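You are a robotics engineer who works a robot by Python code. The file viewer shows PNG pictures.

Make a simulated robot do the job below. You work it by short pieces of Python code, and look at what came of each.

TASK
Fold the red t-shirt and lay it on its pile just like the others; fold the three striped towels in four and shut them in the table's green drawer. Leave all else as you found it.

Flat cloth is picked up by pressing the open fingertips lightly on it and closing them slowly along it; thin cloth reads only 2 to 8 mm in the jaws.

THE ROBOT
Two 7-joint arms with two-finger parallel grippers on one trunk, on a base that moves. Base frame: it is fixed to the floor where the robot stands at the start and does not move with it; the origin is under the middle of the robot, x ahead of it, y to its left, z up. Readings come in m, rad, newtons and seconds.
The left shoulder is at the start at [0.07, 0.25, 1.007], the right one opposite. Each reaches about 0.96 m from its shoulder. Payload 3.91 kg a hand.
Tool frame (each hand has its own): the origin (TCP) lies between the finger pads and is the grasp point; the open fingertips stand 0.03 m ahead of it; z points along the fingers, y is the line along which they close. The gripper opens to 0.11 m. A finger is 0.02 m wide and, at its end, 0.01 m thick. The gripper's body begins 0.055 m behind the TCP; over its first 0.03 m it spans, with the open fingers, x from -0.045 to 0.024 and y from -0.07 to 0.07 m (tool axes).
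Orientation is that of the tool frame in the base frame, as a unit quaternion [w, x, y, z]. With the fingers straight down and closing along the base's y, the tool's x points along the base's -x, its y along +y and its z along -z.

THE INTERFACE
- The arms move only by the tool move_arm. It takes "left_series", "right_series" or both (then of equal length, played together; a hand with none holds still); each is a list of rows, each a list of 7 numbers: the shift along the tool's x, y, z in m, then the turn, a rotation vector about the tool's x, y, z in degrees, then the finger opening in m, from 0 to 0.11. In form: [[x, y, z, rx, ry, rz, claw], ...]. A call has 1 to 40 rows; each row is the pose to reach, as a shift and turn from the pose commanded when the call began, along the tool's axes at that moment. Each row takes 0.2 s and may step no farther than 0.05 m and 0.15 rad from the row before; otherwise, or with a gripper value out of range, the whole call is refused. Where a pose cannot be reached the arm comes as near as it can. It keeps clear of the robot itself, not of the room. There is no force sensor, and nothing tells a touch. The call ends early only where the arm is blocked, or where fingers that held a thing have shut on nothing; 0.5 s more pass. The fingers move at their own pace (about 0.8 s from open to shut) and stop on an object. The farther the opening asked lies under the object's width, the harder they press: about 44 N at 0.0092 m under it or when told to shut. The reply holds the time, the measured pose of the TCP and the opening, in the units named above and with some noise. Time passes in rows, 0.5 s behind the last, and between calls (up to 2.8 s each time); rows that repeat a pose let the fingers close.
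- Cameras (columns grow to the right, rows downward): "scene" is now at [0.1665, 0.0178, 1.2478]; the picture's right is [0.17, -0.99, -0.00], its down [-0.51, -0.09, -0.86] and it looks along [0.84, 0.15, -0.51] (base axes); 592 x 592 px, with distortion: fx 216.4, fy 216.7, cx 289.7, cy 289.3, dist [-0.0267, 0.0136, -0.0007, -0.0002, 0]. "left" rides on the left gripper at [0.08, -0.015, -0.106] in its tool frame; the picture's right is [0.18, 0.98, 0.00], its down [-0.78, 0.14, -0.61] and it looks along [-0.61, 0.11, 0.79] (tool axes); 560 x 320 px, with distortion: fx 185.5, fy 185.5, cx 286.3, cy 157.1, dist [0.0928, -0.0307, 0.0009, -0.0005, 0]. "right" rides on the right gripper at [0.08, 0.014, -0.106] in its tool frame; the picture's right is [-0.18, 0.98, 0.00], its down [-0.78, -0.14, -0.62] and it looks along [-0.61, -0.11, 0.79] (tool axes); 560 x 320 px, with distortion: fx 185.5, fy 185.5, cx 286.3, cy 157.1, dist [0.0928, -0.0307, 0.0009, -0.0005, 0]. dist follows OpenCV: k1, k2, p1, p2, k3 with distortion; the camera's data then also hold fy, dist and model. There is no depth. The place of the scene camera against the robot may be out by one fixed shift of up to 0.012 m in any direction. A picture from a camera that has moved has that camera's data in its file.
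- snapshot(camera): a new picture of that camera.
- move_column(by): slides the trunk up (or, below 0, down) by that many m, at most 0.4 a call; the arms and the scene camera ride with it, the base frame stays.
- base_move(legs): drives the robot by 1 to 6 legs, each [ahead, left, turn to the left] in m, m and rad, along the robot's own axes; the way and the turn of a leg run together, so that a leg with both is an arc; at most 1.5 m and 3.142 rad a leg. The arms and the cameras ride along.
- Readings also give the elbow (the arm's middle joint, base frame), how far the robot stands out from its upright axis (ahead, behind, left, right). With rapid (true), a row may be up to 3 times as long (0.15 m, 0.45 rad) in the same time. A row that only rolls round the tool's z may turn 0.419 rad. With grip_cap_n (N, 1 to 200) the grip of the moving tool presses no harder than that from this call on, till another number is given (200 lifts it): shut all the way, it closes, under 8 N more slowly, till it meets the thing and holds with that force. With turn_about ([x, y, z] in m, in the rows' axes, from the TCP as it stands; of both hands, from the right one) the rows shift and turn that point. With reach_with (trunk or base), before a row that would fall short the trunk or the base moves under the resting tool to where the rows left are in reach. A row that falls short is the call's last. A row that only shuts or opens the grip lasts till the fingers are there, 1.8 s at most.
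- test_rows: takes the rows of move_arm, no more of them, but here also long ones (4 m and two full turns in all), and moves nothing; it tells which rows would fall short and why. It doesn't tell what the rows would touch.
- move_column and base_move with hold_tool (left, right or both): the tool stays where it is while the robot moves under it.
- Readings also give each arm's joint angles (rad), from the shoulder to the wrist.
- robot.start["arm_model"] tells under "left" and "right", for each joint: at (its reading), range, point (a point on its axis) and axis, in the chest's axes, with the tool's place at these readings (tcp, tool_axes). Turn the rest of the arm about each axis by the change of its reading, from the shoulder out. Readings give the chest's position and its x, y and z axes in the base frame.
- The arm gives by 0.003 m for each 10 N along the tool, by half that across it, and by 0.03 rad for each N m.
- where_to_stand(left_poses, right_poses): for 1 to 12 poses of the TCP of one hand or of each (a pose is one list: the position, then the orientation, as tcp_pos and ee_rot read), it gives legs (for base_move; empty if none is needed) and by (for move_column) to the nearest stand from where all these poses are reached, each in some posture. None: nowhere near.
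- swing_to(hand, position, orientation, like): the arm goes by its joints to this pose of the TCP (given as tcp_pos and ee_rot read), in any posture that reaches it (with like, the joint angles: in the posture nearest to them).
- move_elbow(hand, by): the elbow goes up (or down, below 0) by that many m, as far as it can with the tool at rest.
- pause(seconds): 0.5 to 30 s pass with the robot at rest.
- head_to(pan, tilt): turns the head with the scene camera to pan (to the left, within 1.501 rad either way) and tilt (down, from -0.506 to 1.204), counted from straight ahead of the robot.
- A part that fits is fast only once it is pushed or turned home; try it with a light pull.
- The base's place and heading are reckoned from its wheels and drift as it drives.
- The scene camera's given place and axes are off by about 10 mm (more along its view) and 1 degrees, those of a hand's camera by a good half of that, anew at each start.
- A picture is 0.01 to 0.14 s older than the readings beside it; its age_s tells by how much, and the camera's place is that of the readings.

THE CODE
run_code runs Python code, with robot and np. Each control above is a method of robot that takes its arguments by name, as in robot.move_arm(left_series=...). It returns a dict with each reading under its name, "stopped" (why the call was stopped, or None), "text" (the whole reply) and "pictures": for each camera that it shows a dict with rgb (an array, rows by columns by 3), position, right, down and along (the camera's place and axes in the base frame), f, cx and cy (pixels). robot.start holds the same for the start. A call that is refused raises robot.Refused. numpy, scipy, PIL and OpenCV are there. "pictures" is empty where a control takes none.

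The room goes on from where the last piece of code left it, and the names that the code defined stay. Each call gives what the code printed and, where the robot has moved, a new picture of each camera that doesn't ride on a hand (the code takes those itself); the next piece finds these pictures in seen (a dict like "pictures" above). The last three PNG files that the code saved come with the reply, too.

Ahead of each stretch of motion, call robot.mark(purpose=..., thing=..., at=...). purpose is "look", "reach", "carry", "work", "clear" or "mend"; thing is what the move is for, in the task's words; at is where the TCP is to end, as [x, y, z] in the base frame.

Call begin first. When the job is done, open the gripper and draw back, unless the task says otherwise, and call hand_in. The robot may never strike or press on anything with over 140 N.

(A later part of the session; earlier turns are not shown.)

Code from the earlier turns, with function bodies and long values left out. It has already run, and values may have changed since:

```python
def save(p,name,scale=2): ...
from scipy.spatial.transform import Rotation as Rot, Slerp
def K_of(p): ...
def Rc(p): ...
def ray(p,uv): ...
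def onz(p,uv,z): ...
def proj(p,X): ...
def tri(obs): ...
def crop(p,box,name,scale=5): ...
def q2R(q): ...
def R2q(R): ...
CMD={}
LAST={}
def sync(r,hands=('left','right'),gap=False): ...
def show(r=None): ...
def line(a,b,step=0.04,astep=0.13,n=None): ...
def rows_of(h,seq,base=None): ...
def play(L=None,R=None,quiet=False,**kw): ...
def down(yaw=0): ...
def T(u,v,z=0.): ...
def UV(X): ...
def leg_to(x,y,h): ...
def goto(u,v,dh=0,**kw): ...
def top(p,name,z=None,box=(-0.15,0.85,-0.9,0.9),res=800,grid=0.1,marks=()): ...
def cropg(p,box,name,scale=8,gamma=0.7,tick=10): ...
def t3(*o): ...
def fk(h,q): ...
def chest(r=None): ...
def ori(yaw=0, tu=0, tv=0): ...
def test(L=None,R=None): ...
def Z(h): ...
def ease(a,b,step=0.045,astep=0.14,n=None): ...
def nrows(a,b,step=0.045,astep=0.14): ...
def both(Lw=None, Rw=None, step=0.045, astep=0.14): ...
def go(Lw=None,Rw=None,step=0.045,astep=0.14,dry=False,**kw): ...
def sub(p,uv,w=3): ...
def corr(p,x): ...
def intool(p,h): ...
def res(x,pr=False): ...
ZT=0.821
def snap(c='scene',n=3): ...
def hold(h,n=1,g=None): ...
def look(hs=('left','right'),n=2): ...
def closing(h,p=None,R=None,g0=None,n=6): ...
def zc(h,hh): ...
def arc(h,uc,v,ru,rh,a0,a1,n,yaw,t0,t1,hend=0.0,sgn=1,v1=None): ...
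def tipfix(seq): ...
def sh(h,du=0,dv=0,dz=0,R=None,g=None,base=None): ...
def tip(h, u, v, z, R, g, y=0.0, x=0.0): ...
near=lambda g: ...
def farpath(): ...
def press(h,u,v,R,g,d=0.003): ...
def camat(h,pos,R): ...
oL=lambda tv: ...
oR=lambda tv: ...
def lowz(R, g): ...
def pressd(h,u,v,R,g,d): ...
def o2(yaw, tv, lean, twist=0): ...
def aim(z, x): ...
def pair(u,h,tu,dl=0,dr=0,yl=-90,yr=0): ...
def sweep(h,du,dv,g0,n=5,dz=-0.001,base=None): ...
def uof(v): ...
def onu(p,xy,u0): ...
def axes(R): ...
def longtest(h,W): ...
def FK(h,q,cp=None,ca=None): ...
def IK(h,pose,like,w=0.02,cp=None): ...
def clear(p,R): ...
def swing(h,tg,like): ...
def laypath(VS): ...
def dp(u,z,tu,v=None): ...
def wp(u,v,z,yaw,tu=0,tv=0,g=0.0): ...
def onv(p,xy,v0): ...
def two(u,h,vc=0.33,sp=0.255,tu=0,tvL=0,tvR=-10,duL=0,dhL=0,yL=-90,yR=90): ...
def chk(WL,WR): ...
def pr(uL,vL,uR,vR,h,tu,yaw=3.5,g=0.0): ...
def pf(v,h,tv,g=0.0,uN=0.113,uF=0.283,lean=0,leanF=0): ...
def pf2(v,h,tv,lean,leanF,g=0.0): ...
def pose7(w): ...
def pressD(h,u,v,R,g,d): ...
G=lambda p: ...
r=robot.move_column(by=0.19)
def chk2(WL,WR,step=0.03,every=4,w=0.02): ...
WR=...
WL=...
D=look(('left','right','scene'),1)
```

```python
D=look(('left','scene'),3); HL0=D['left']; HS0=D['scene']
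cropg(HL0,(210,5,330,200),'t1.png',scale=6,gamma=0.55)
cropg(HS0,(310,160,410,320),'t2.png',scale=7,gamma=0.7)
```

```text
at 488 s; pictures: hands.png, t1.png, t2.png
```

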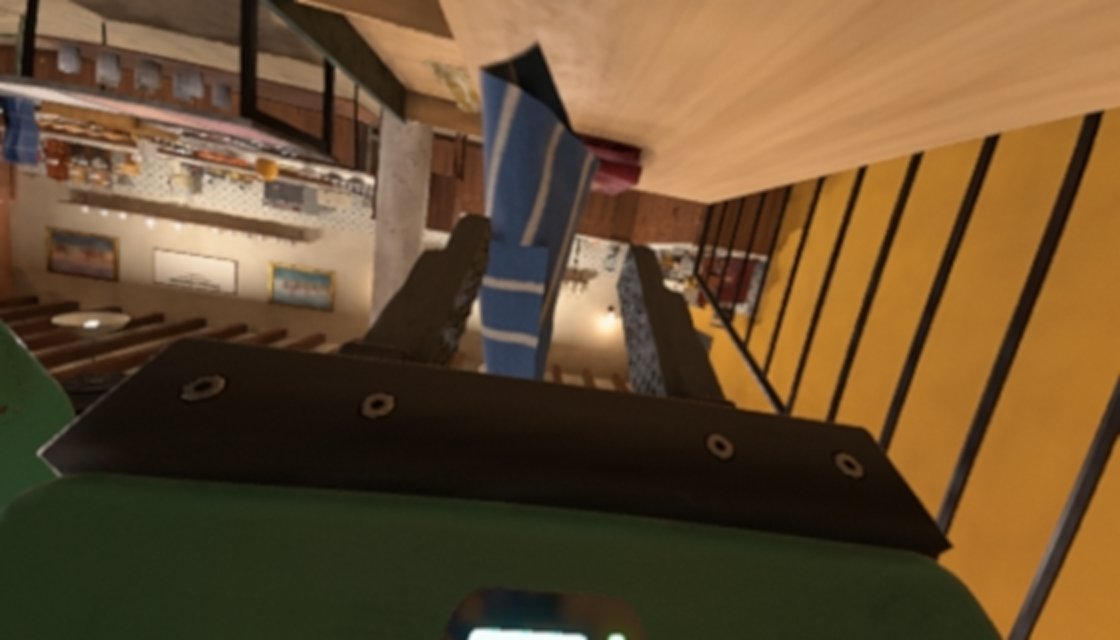

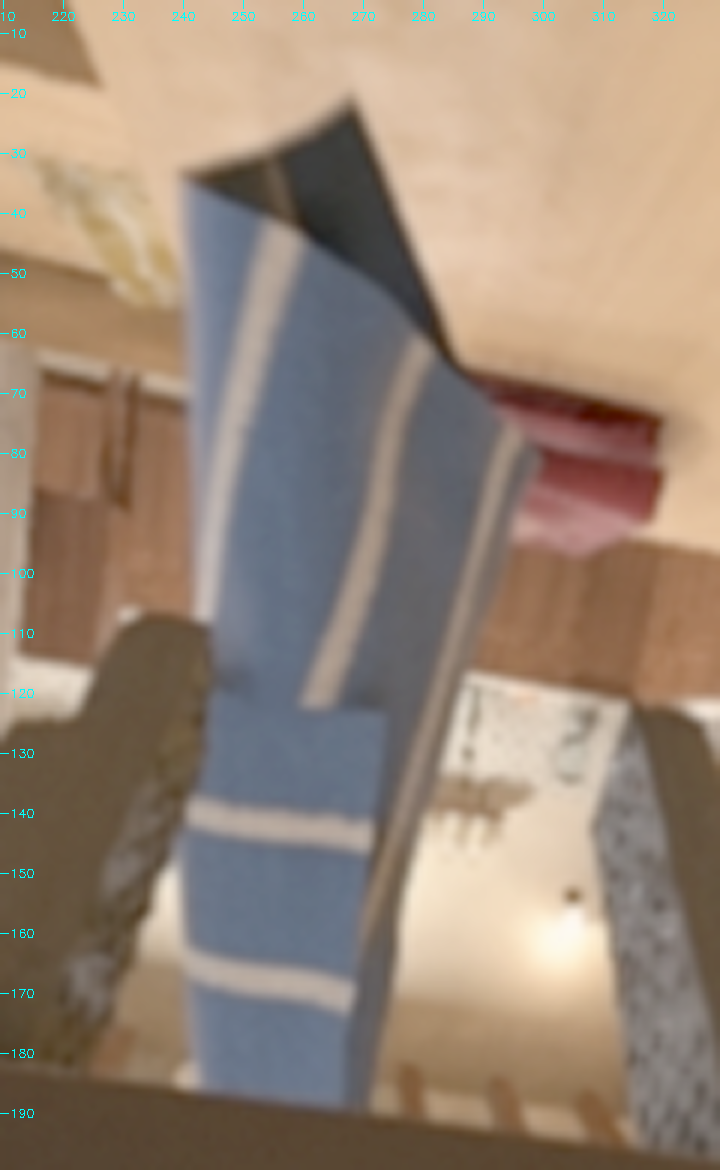

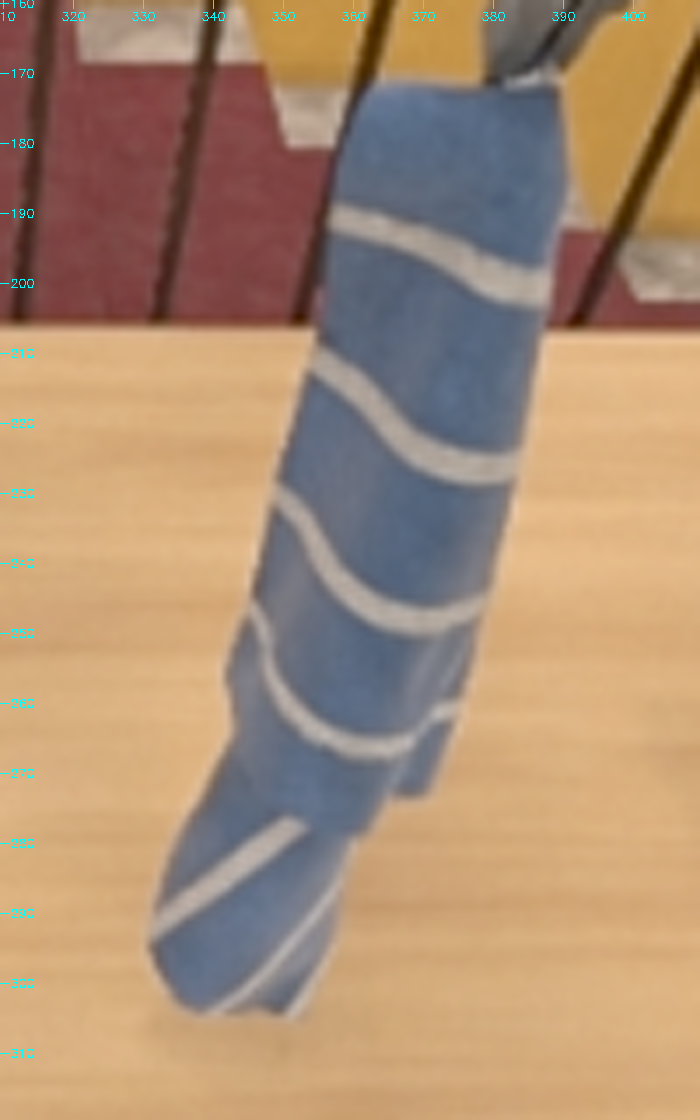

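```python
t3((HL0,(273.5,123)),(HS0,(341.7,256.5)))
t3((HL0,(268,21)),(HS0,(351.5,305)))
t3((HL0,(240,34)),(HS0,(331,294)))
t3((HL0,(240,34)),(HS0,(338,304)))
t3((HL0,(255,43)),(HS0,(331,293)))
t3((HL0,(271,143.5)),(HS0,(345,246)))
D=look(('left','scene'),1); HL1=D['left']; HS1=D['scene']
cropg(HL1,(210,5,330,200),'t1.png',scale=5,gamma=0.55)
cropg(HS1,(310,160,410,320),'t2.png',scale=6,gamma=0.7)
```

```text
[0.1805 0.1656 1.0676] [array([0.6, 0.7]), array([0. , 0.7])]
[0.1324 0.0905 0.8492] [array([-0.9, -1.2]), array([ 0.2, -0.7])]
[0.1108 0.1916 0.9367] [array([6.4, 8. ]), array([-1.5,  4. ])]
[0.0947 0.1616 0.9172] [array([1.1, 1.3]), array([-0.2,  0.7])]
[0.1277 0.1853 0.9352] [array([1.5, 1.8]), array([-0.3,  1. ])]
[0.1821 0.1641 1.1116] [array([0.7, 0.8]), array([0.1, 0.8])]
at 488 s; pictures: hands.png, t1.png, t2.png
```

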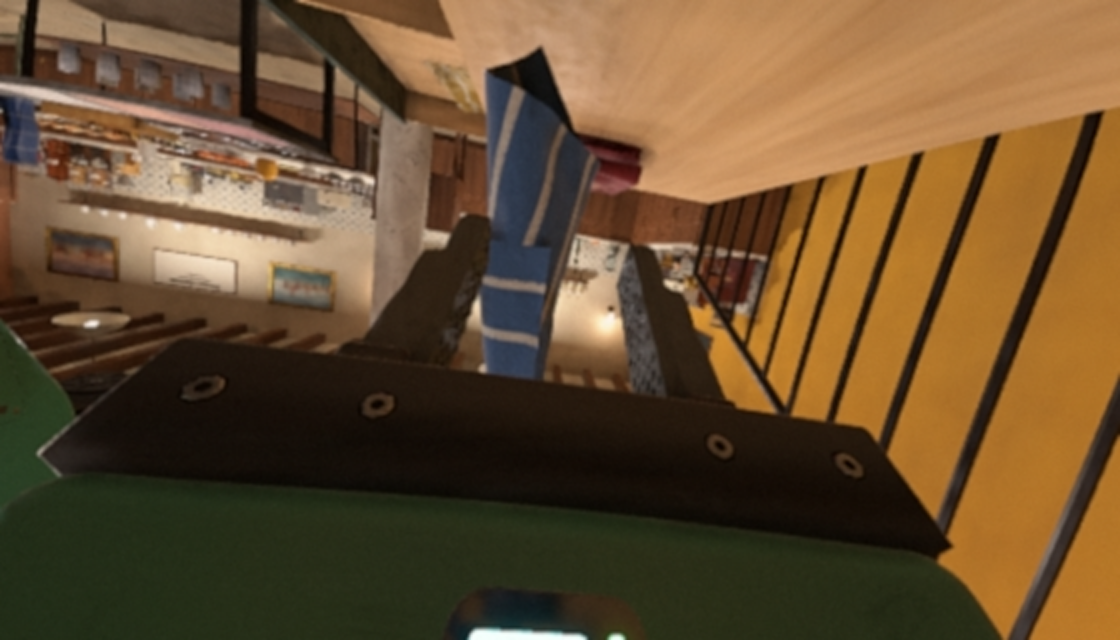

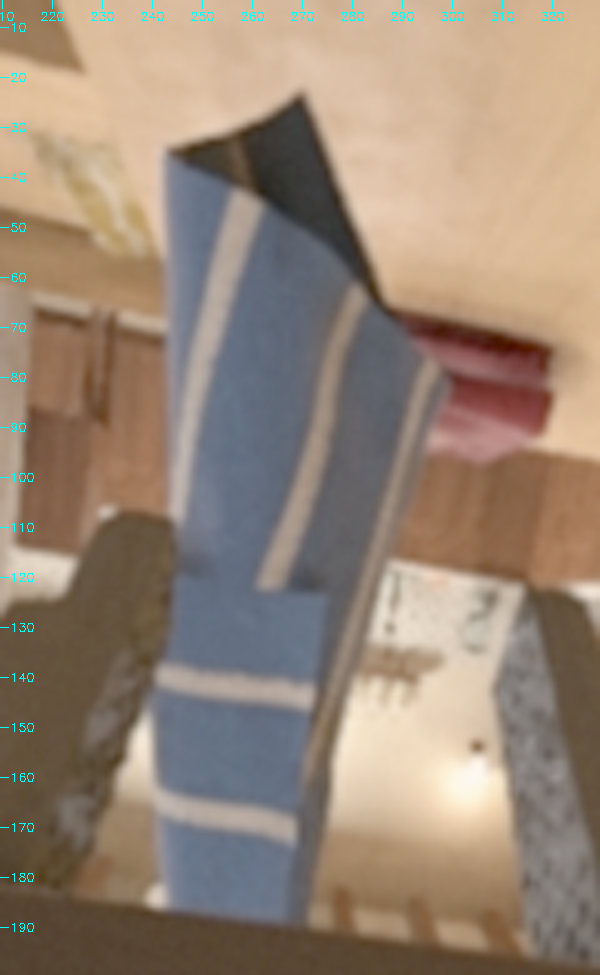

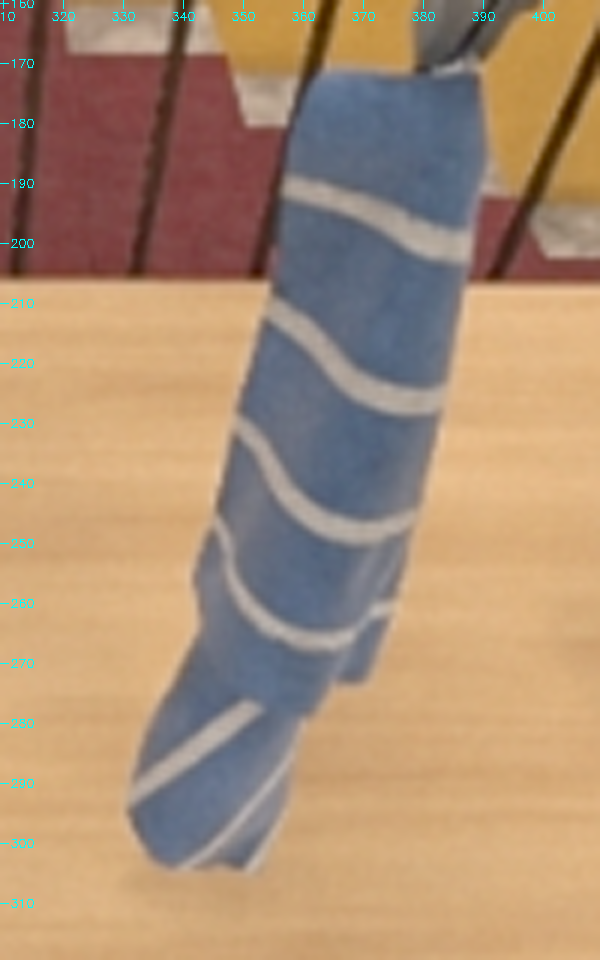

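```python
Zr=lambda a:Rot.from_euler('z',a,degrees=True)
WR=[tip('right',0.19,0.14,1.345,Zr(a)*ori(0,28,0),0.0) for a in (20,45,70,90)]
WL=[tip('left',0.18-0.026*k,0.42-0.13*k,1.07+0.015*k,ori(-90,0,-62-30*k),0.05-0.02*k) for k in (0.25,0.5,0.75,1)]
chk2(WL,WR); go(WL,WR,dry=True)
robot.mark(purpose='reach',thing='blue striped towel',at=[float(x) for x in WL[-1][0]])
go(WL,WR,astep=0.11)
```

```text
l 3 [ 0.57  0.62 -0.75  1.64  1.93 -1.01 -1.22] 0.0 [-0.13  0.8   1.12]
l 7 [ 0.52  0.55 -0.72  1.62  1.99 -0.98 -1.3 ] 0.0 [-0.14  0.77  1.09]
l 11 [ 0.46  0.45 -0.68  1.59  2.05 -0.96 -1.4 ] 0.0 [-0.15  0.74  1.07]
l 13 [ 0.43  0.39 -0.66  1.56  2.09 -0.96 -1.46] 0.0 [-0.15  0.71  1.05]
r 3 [ 1.52  0.83 -1.08  1.99  1.42 -1.62  0.65] 0.0 [-0.05 -0.21  1.39]
r 7 [ 1.47  0.85 -1.02  1.9   1.6  -1.56  0.14] 0.0 [-0.06 -0.22  1.37]
r 11 [ 1.44  0.82 -0.98  1.77  1.77 -1.62 -0.37] 0.0 [-0.05 -0.21  1.36]
r 13 [ 1.44  0.78 -0.97  1.68  1.84 -1.69 -0.61] 0.0 [-0.04 -0.19  1.36]
every row is in reach
left [0.8409 0.5326 1.0842] cmd [0.8409 0.5318 1.084 ] gap 0.0299 roterr 0.4 elbow [0.484, 0.8888, 1.0578] q [0.433, 0.401, -0.675, 1.574, 2.103, -0.948, -1.463]
right [0.8998 0.3438 1.3741] cmd [0.901  0.3438 1.3745] gap 0.0022 roterr 0.2 elbow [0.715, -0.005, 1.3621] q [1.44, 0.784, -0.969, 1.705, 1.843, -1.693, -0.597]
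t 492.2 base [0.2919, 0.4698, 0.117] chest [0.297, 0.4683, 1.3896] stopped None
at 492 s; pictures: scene
```

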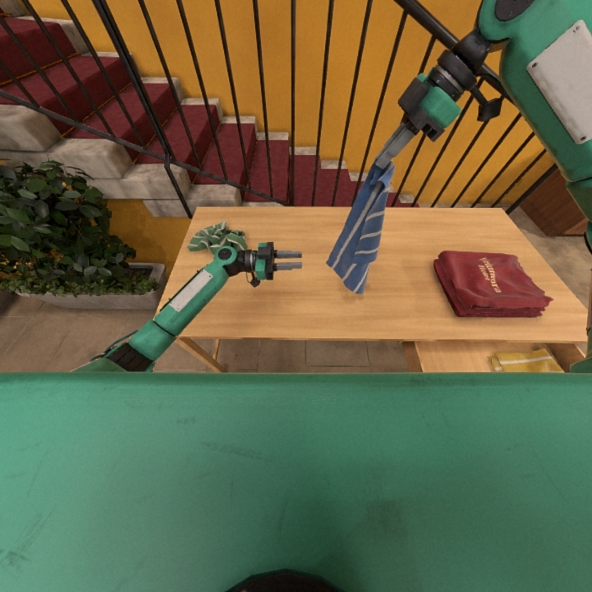

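```python
D=look(('left','scene'),1); HL1=D['left']; HS1=D['scene']
cropg(HL1,(190,5,360,200),'t1.png',scale=5,gamma=0.55)
cropg(HS1,(290,160,410,320),'t2.png',scale=6,gamma=0.7)
```

```text
at 493 s; pictures: hands.png, t1.png, t2.png
```

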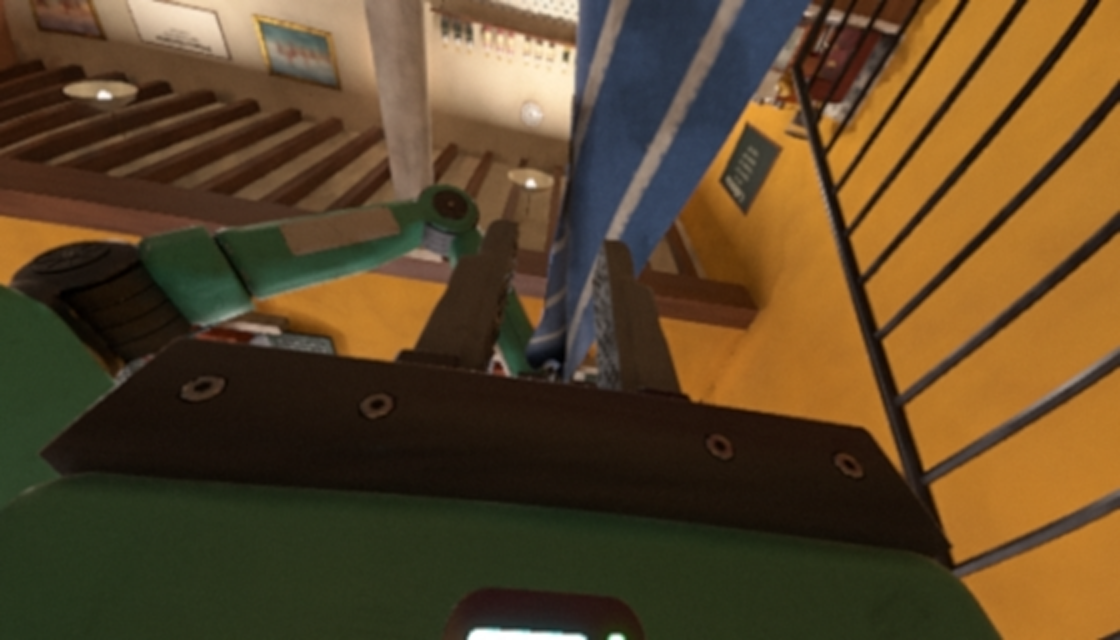

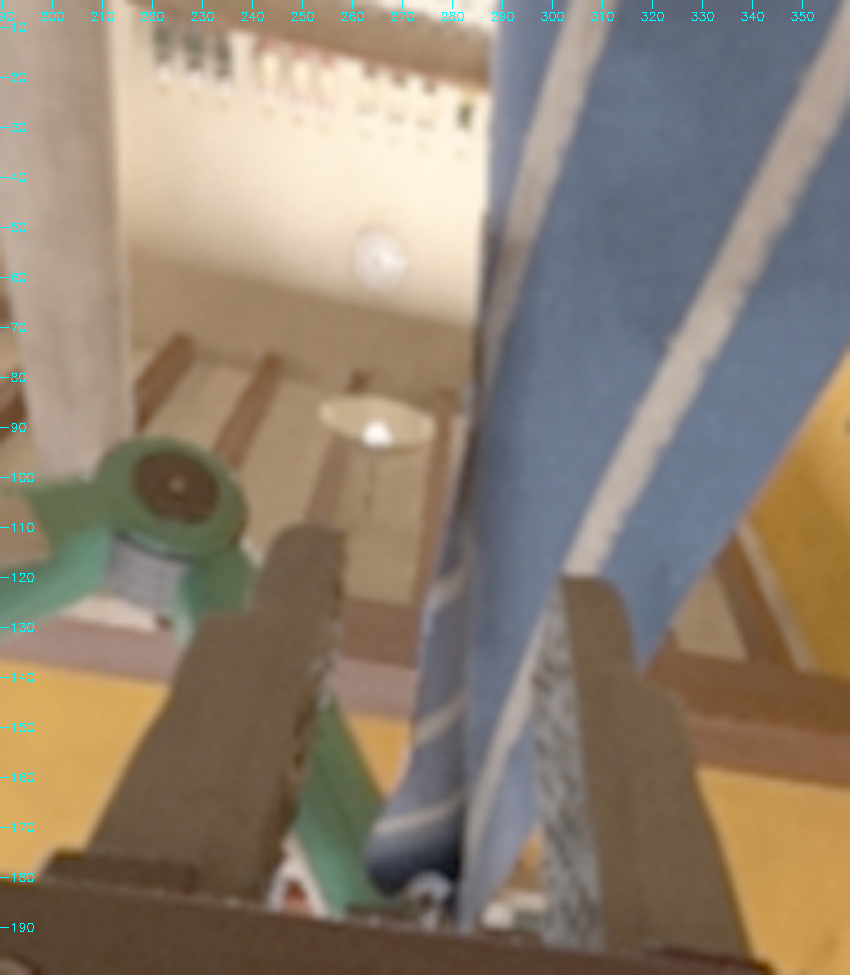

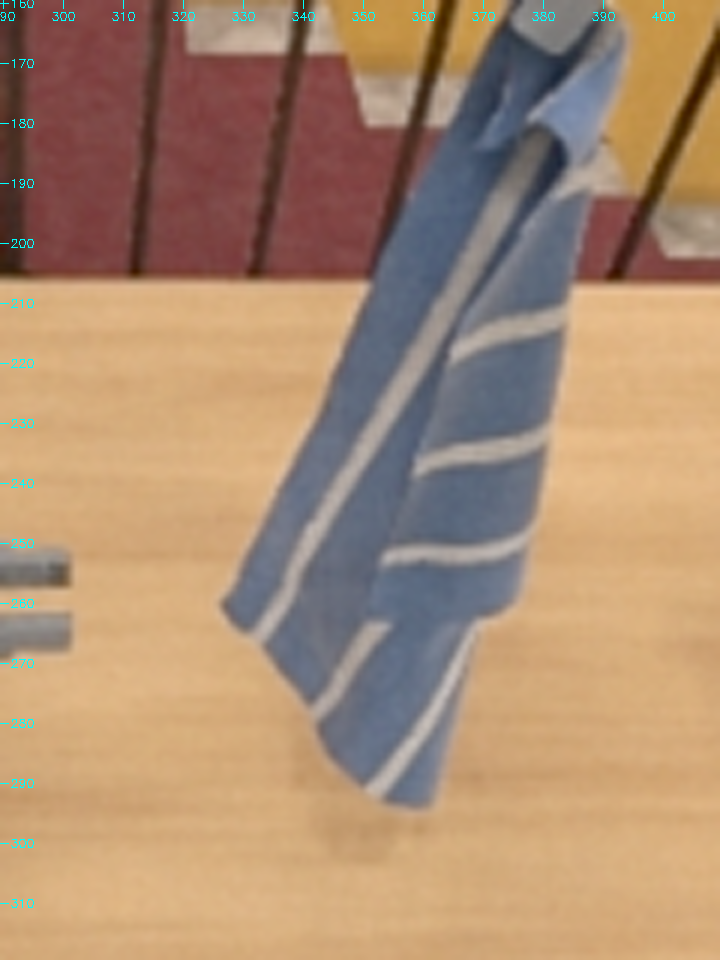

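```python
D=look(('left','scene'),2); HL2=D['left']; HS2=D['scene']
cropg(HL2,(255,30,325,150),'t1.png',scale=9,gamma=0.55)
cropg(HS2,(320,210,390,300),'t2.png',scale=10,gamma=0.7)
```

```text
at 493 s; pictures: hands.png, t1.png, t2.png
```

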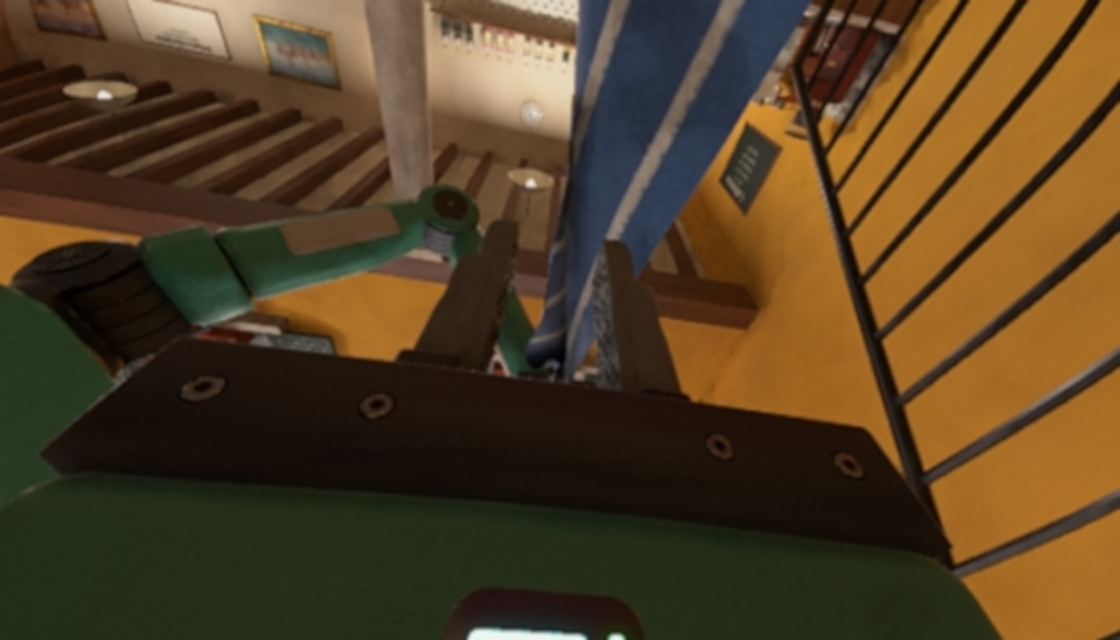

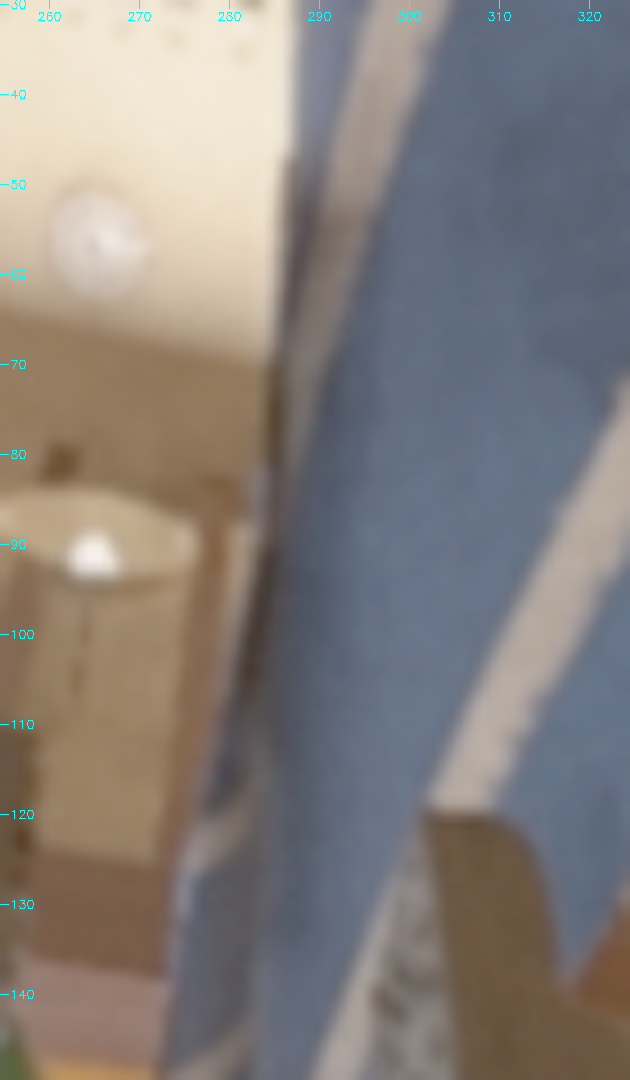

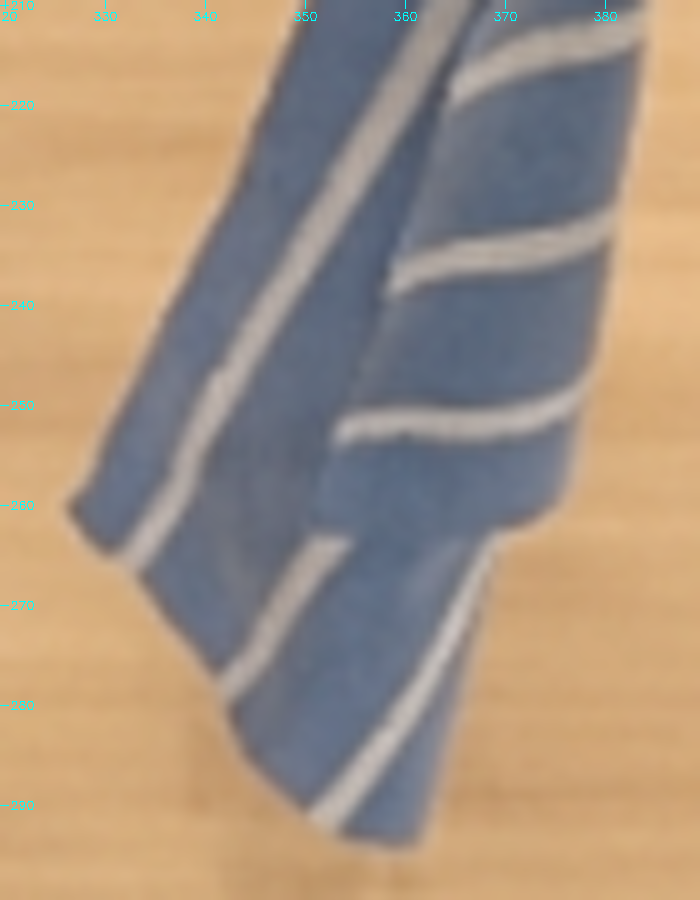

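```python
t3((HL2,(284,81)),(HS2,(350.5,263)))
t3((HL2,(284,101)),(HS2,(353,253)))
t3((HL2,(283,119)),(HS2,(358.5,238)))
t3((HL2,(286,47)),(HS2,(375,261)))
t3((HL2,(286,47)),(HS2,(368,263.5)))
for xy in [(351.5,264),(347,271),(342.5,279)]:
    X=ray(HS2,[xy])[0]; o=np.array(HS2['position'])
    print(xy,[(UV(o+X*t).round(3).tolist(),proj(HL2,o+X*t)[0].round(0).tolist()) for t in np.arange(0.66,0.78,0.02)])
```

```text
[0.1497 0.1494 1.0901] [array([-4.4, -5.4]), array([-0.6, -2.9])]
[0.1574 0.1476 1.1202] [array([-2.5, -3.1]), array([-0.5, -1.9])]
[0.1671 0.1384 1.1594] [array([0.5, 0.7]), array([0.2, 0.5])]
[0.1559 0.0675 1.0724] [array([1.3, 1.8]), array([0.1, 1.1])]
[0.1536 0.0881 1.0674] [array([0.3, 0.4]), array([0. , 0.3])]
(351.5, 264) [([0.137, 0.146, 1.088], [270.0, 71.0]), ([0.149, 0.141, 1.073], [281.0, 60.0]), ([0.161, 0.135, 1.058], [293.0, 48.0]), ([0.173, 0.13, 1.043], [304.0, 35.0]), ([0.185, 0.124, 1.028], [317.0, 22.0]), ([0.197, 0.119, 1.013], [330.0, 8.0])]
(347, 271) [([0.123, 0.158, 1.073], [260.0, 58.0]), ([0.135, 0.153, 1.057], [271.0, 45.0]), ([0.146, 0.148, 1.042], [283.0, 31.0]), ([0.158, 0.143, 1.027], [296.0, 16.0]), ([0.17, 0.138, 1.011], [309.0, 0.0]), ([0.181, 0.133, 0.996], [323.0, -16.0])]
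(342.5, 279) [([0.106, 0.171, 1.056], [244.0, 41.0]), ([0.117, 0.166, 1.041], [256.0, 25.0]), ([0.128, 0.161, 1.025], [269.0, 8.0]), ([0.139, 0.156, 1.009], [282.0, -10.0]), ([0.151, 0.152, 0.993], [296.0, -29.0]), ([0.162, 0.147, 0.977], [311.0, -50.0])]
at 493 s; pictures: none, as the robot has not moved
```

```python
def curve_tri(pa,xy,pb,pts):
    # intersect the ray of xy in pa with the plane that pb's image line (two points) spans
    d=ray(pa,[xy])[0]; o=np.array(pa['position']); r_=ray(pb,pts); n=np.cross(r_[0],r_[1]); ob=np.array(pb['position'])
    t=((ob-o)@n)/(d@n); X=o+d*t; return UV(X).round(4),proj(pb,X)[0].round(1)
cropg(HL2,(270,0,420,150),'t1.png',scale=6,gamma=0.55)
for xy in [(326,260.3),(334,246),(343,228),(349,211)]:
    print(xy,curve_tri(HS2,xy,HL2,[(403,0),(360,72)]))
for xy in [(332.5,266),(341,248),(352,231)]:
    print(xy,curve_tri(HS2,xy,HL2,[(364,0),(330,66)]))
print(curve_tri(HS2,(342.5,279),HL2,[(308,0),(292,50)]))
```

```text
(326, 260.3) (array([0.2499, 0.1938, 0.9713]), array([427.4, -41.3]))
(334, 246) (array([0.2425, 0.1789, 1.0527]), array([364.3,  64.7]))
(343, 228) (array([0.233 , 0.1674, 1.138 ]), array([329., 124.]))
(349, 211) (array([0.2217, 0.1666, 1.2067]), array([309.4, 157.2]))
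(332.5, 266) (array([0.2255, 0.1724, 0.9683]), array([389.8, -50.2]))
(341, 248) (array([0.2034, 0.1671, 1.0844]), array([320.9,  83.6]))
(352, 231) (array([0.1908, 0.1539, 1.1647]), array([297.1, 129.8]))
(array([0.1768, 0.1406, 0.9556]), array([333.4, -78.5]))
at 493 s; pictures: t1.png
```

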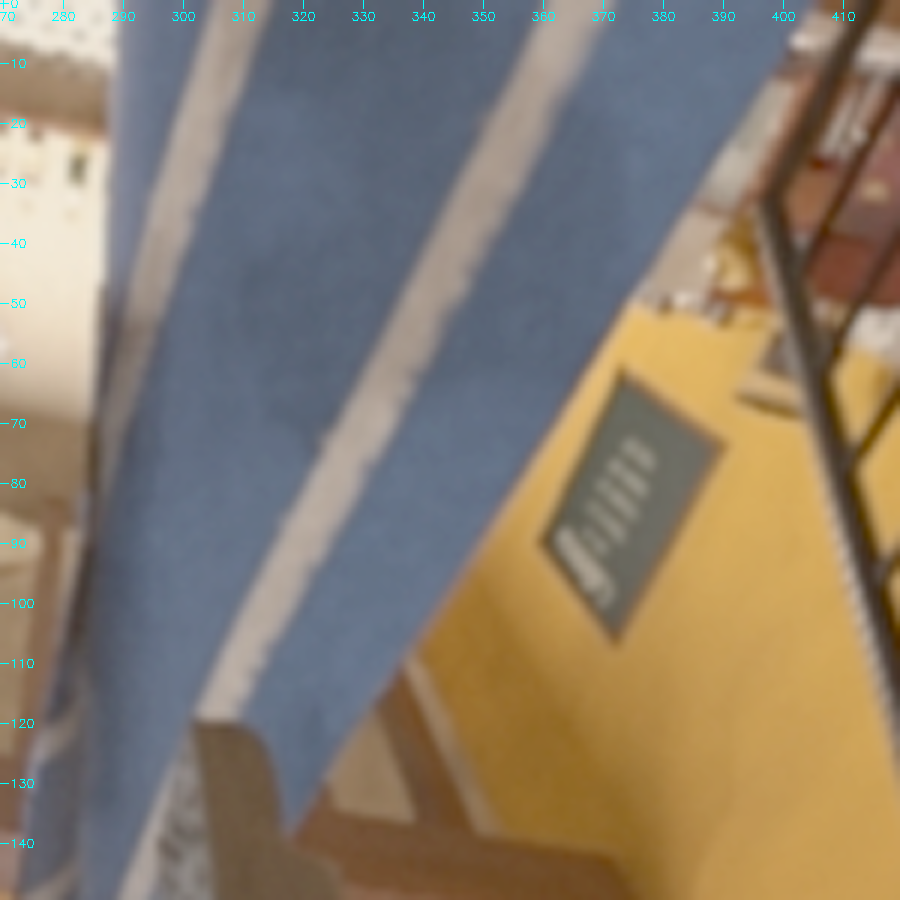

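```python
for sp,t in ((0.115,12),(0.115,6),(0.09,12),(0.07,0)):
    WL=[tip('left',0.2,0.5,ZT+0.25,ori(-90,0,-t),0.0),tip('left',0.2,0.33+sp/2,ZT+0.2,ori(-90,0,-t),0.0)]
    WR=[tip('right',0.2,0.15,ZT+0.25,ori(90,0,t),0.0),tip('right',0.2,0.33-sp/2,ZT+0.2,ori(90,0,t),0.0)]
    print(sp,t); go(WL,WR,dry=True)
# hands one behind the other
for F,N,yF,yN in (('left','right',0,0),('right','left',0,0),('left','right',-180,0)):
  for sp,tF,tN in ((0.115,-15,12),(0.185,0,8)):
    W={'left':[tip('left',0.2,0.55,ZT+0.25,ori(-60,0,0),0.0)],'right':[tip('right',0.2,0.1,ZT+0.25,ori(40,0,0),0.0)]}
    W[F]+=[tip(F,0.1+sp,0.33+(0.2 if F=='left' else -0.2),ZT+0.2,ori(yF*0.999,tF,0),0.0),tip(F,0.1+sp,0.33,ZT+0.2,ori(yF*0.999,tF,0),0.0)]
    W[N]+=[tip(N,0.1,0.33+(0.2 if N=='left' else -0.2),ZT+0.2,ori(yN,tN,0),0.0),tip(N,0.1,0.33,ZT+0.2,ori(yN,tN,0),0.0)]
    print(F,yF,sp); go(W['left'],W['right'],dry=True)
```

```text
0.115 12
every row is in reach
0.115 6
every row is in reach
0.09 12
every row is in reach
0.07 0
every row is in reach
left 0 0.115
every row is in reach
left 0 0.185
every row is in reach
right 0 0.115
every row is in reach
right 0 0.185
every row is in reach
left -180 0.115
every row is in reach
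left -180 0.185
every row is in reach
at 493 s; pictures: scene
```

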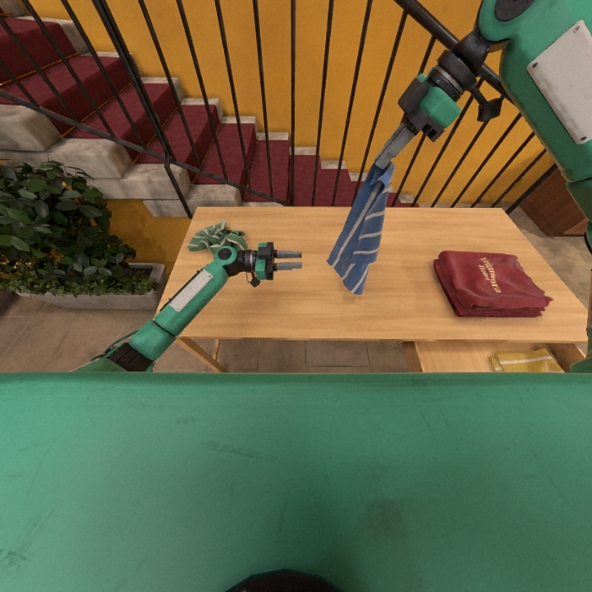

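```python
WR=[tip('right',0.19-0.05*k,0.14-0.02*k,1.345+0.015*k,Zr(90+40*k)*ori(0,28,0),0.0) for k in (0.5,1)]
WL=[tip('left',0.154+0.012*k,0.29+0.005*k,1.085-0.08*k,ori(-90-7*k,0,0) if False else Zr(-7*k)*ori(-90,0,-92-4*k),0.03+0.015*k) for k in (0.5,1)]
chk2(WL,WR); go(WL,WR,dry=True)
robot.mark(purpose='reach',thing='blue striped towel',at=[float(x) for x in WL[-1][0]])
go(WL,WR,astep=0.09)
```

```text
l 3 [ 0.44  0.31 -0.66  1.32  2.19 -1.14 -1.66] 0.0 [-0.15  0.69  1.05]
l 5 [ 0.47  0.27 -0.66  1.18  2.21 -1.24 -1.75] 0.0 [-0.14  0.67  1.05]
r 3 [ 1.44  0.75 -0.94  1.63  1.98 -1.89 -1.  ] 0.0 [-0.03 -0.19  1.36]
r 5 [ 1.46  0.73 -0.95  1.61  2.03 -1.99 -1.18] 0.0 [-0.02 -0.18  1.37]
every row is in reach
left [0.8549 0.5384 1.0021] cmd [0.8558 0.5384 1.0019] gap 0.0449 roterr 0.2 elbow [0.5051, 0.8442, 1.049] q [0.459, 0.278, -0.658, 1.199, 2.215, -1.237, -1.744]
right [0.8608 0.3226 1.3893] cmd [0.8624 0.3221 1.3895] gap 0.0022 roterr 0.3 elbow [0.7142, -0.006, 1.4097] q [1.614, 0.792, -1.185, 1.632, 2.133, -1.868, -1.244]
t 495.1 base [0.2919, 0.4698, 0.117] chest [0.2971, 0.4681, 1.3895] stopped None
at 495 s; pictures: scene
```

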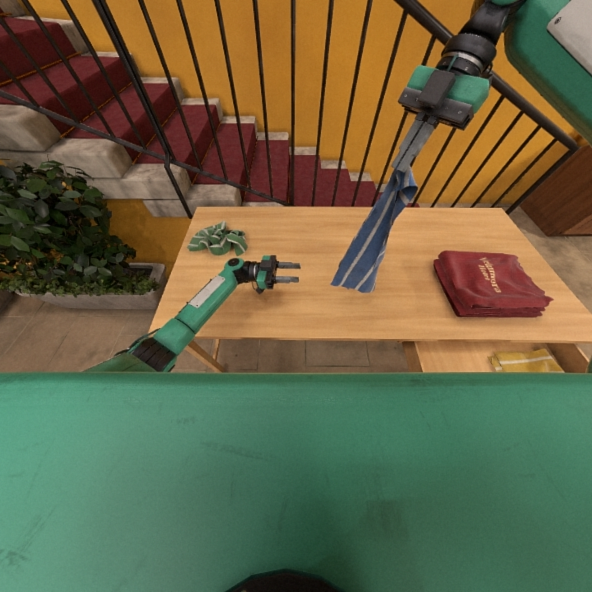

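```python
D=look(('left','scene'),1); HL3=D['left']; HS3=D['scene']
cropg(HL3,(190,5,360,200),'t1.png',scale=5,gamma=0.55)
cropg(HS3,(290,200,410,320),'t2.png',scale=8,gamma=0.7)
```

```text
at 496 s; pictures: hands.png, t1.png, t2.png
```

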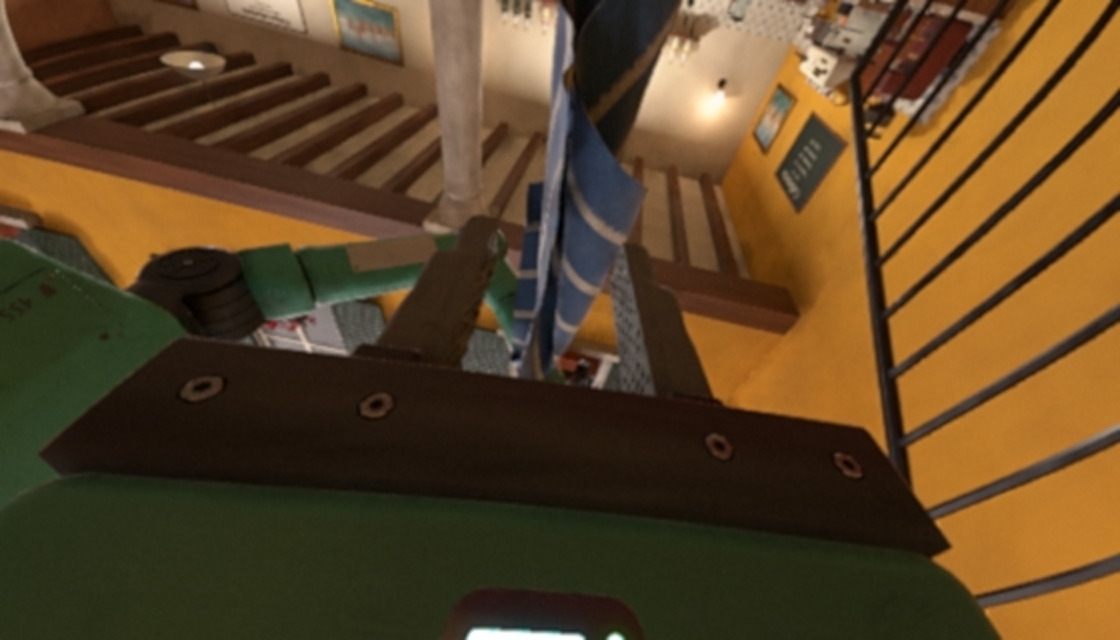

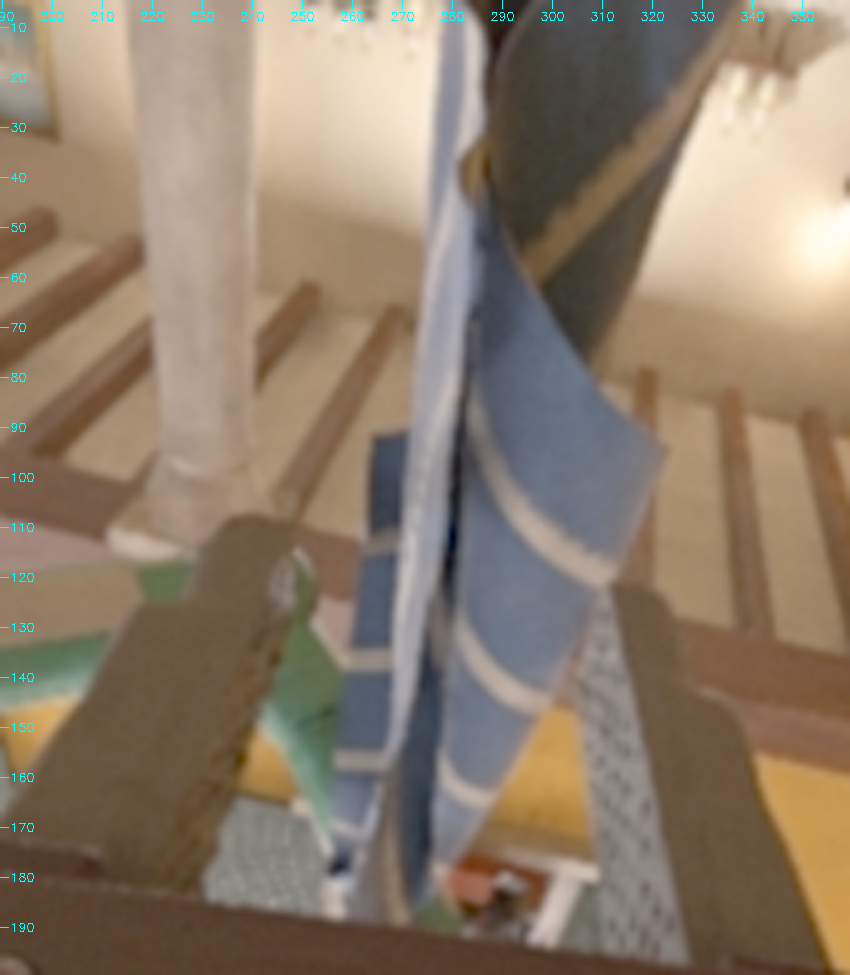

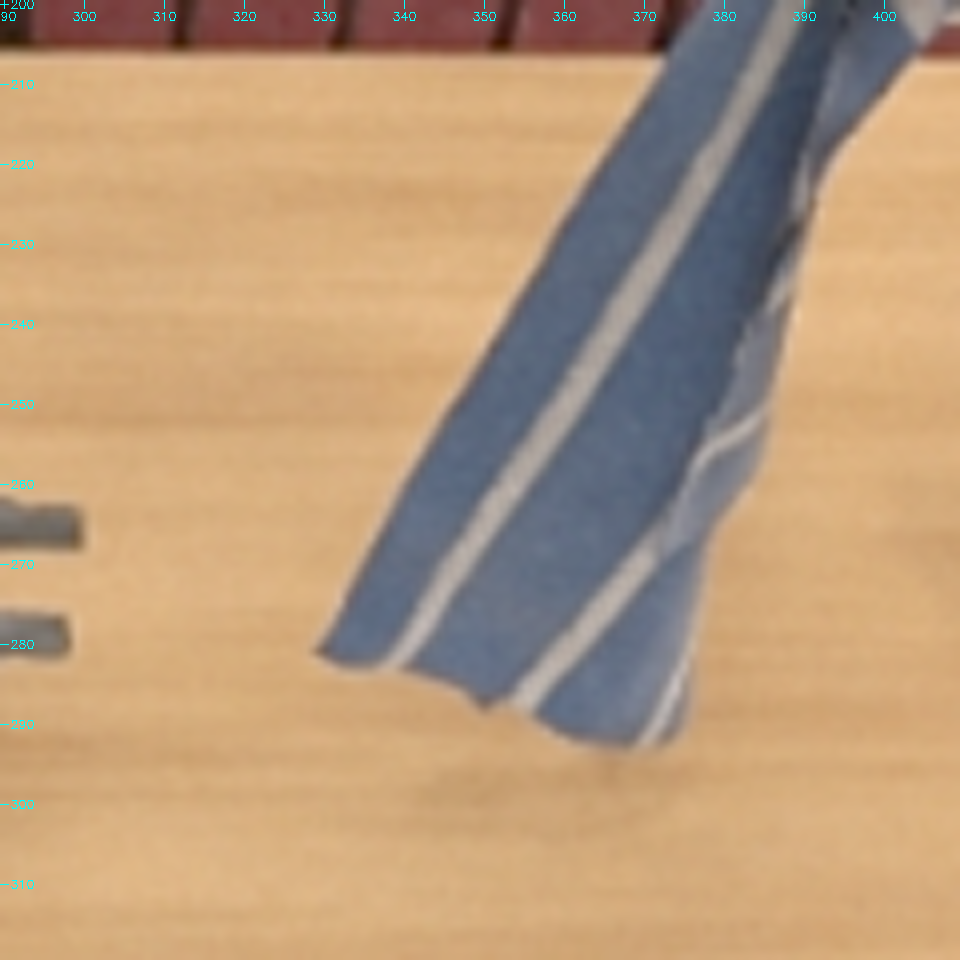

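```python
D=look(('left','scene'),2); HL3=D['left']; HS3=D['scene']
cropg(HL3,(255,0,315,120),'t1.png',scale=9,gamma=0.55)
cropg(HS3,(290,240,390,310),'t2.png',scale=9,gamma=0.7)
for xy in [(329,281),(338.5,283),(338,264),(355,288)]:
    X=ray(HS3,[xy])[0]; o=np.array(HS3['position'])
    print(xy,[(UV(o+X*t).round(3).tolist(),proj(HL3,o+X*t)[0].round(0).tolist()) for t in np.arange(0.70,0.79,0.015)])
for s_ in (-1,1):
    X=np.array(LAST['left_tcp_pos'])+CMD['left'][1].apply([0,s_*0.0275,0.03]); print(UV(X),proj(HS3,X))
```

```text
(329, 281) [([0.129, 0.202, 1.014], [260.0, 80.0]), ([0.137, 0.199, 1.002], [269.0, 70.0]), ([0.145, 0.197, 0.989], [278.0, 60.0]), ([0.154, 0.194, 0.977], [288.0, 48.0]), ([0.162, 0.191, 0.965], [299.0, 35.0]), ([0.17, 0.189, 0.953], [311.0, 22.0]), ([0.179, 0.186, 0.941], [324.0, 7.0])]
(338.5, 283) [([0.12, 0.173, 1.015], [259.0, 71.0]), ([0.128, 0.17, 1.003], [267.0, 61.0]), ([0.136, 0.166, 0.991], [275.0, 51.0]), ([0.144, 0.163, 0.979], [284.0, 40.0]), ([0.153, 0.16, 0.966], [294.0, 28.0]), ([0.161, 0.157, 0.954], [304.0, 16.0]), ([0.169, 0.153, 0.942], [315.0, 3.0])]
(338, 264) [([0.168, 0.175, 1.05], [290.0, 106.0]), ([0.177, 0.172, 1.039], [299.0, 99.0]), ([0.186, 0.168, 1.027], [308.0, 92.0]), ([0.195, 0.165, 1.016], [317.0, 84.0]), ([0.205, 0.162, 1.005], [327.0, 76.0]), ([0.214, 0.158, 0.993], [337.0, 67.0]), ([0.223, 0.155, 0.982], [348.0, 58.0])]
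(355, 288) [([0.099, 0.125, 1.017], [253.0, 57.0]), ([0.107, 0.12, 1.005], [260.0, 48.0]), ([0.115, 0.116, 0.992], [267.0, 38.0]), ([0.122, 0.112, 0.98], [274.0, 28.0]), ([0.13, 0.107, 0.968], [282.0, 18.0]), ([0.138, 0.103, 0.956], [290.0, 7.0]), ([0.146, 0.099, 0.944], [298.0, -4.0])]
[0.1378 0.2985 1.0052] [[298.5294 280.4735]]
[0.1924 0.2918 1.0052] [[300.0074 267.1532]]
at 496 s; pictures: hands.png, t1.png, t2.png
```

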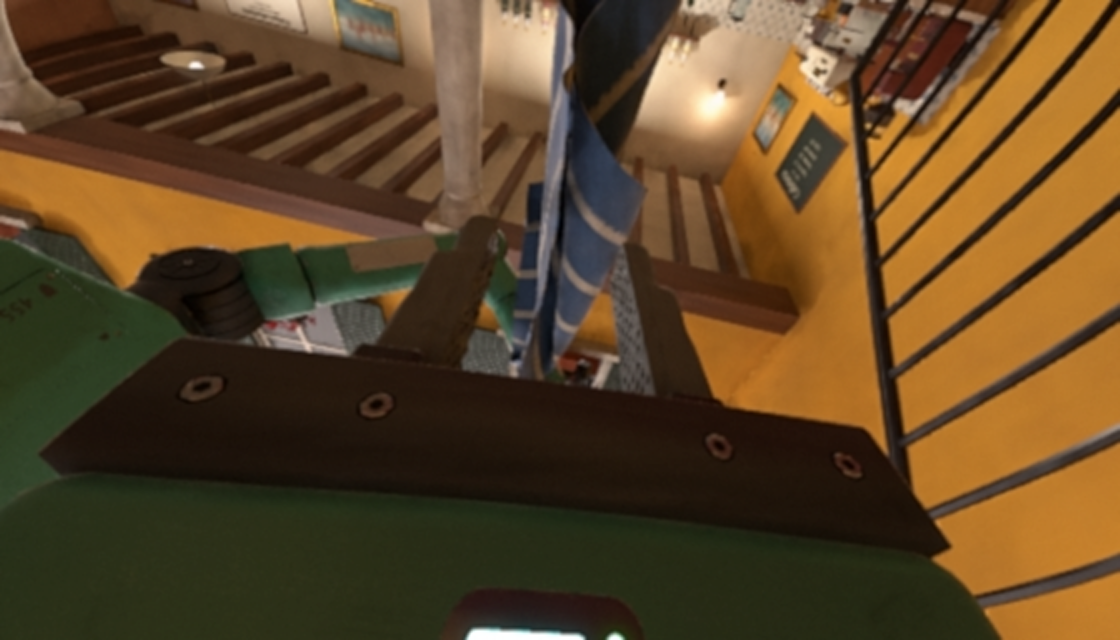

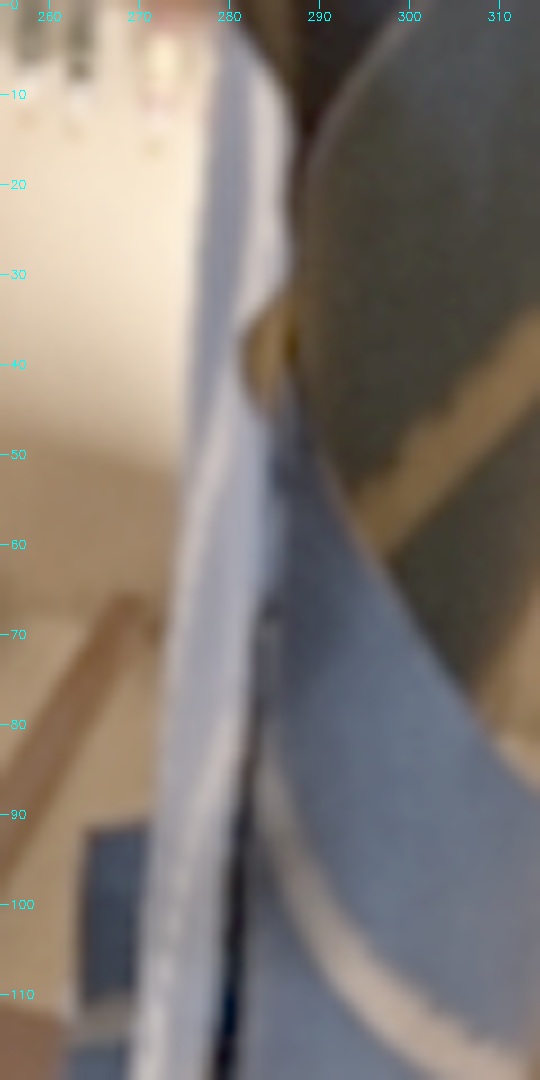

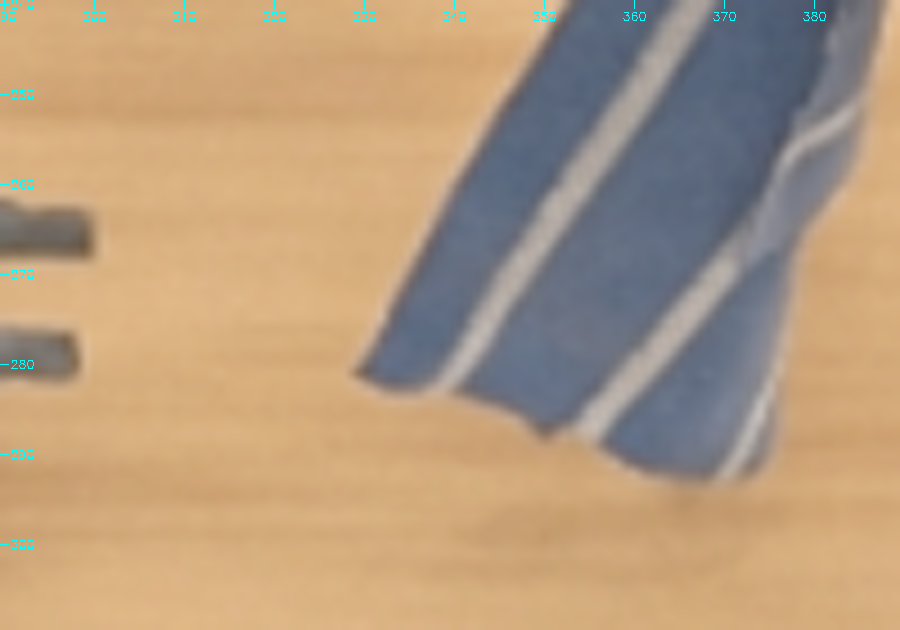

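```python
RA=Zr(-9)*ori(-90,0,-99)
W=[tip('left',0.155,0.225,0.996,RA,0.04),tip('left',0.146,0.167,1.001,RA,0.034)]
robot.mark(purpose='reach',thing='blue striped towel',at=[float(x) for x in W[-1][0]])
L,_=both(W,None,step=[0.035,0.02]); L+=closing('left',W[-1][0],RA,0.034,3)
play(L,None)
D=look(('left','scene'),1)
cropg(D['scene'],(270,200,410,320),'t2.png',scale=7,gamma=0.7)
```

```text
left [0.8523 0.4082 0.9962] cmd [0.8531 0.4086 0.9963] gap 0.002 roterr 0.3 elbow [0.5289, 0.7579, 1.043] q [0.485, 0.056, -0.728, 1.07, 2.162, -1.162, -1.805]
right [0.8608 0.3222 1.3893] cmd [0.8624 0.3221 1.3895] gap 0.0022 roterr 0.3 elbow [0.7149, -0.0063, 1.4099] q [1.614, 0.792, -1.183, 1.632, 2.133, -1.866, -1.243]
t 499.3 base [0.2919, 0.4698, 0.117] chest [0.2974, 0.4675, 1.3895] stopped None
at 499 s; pictures: scene, hands.png, t2.png
```

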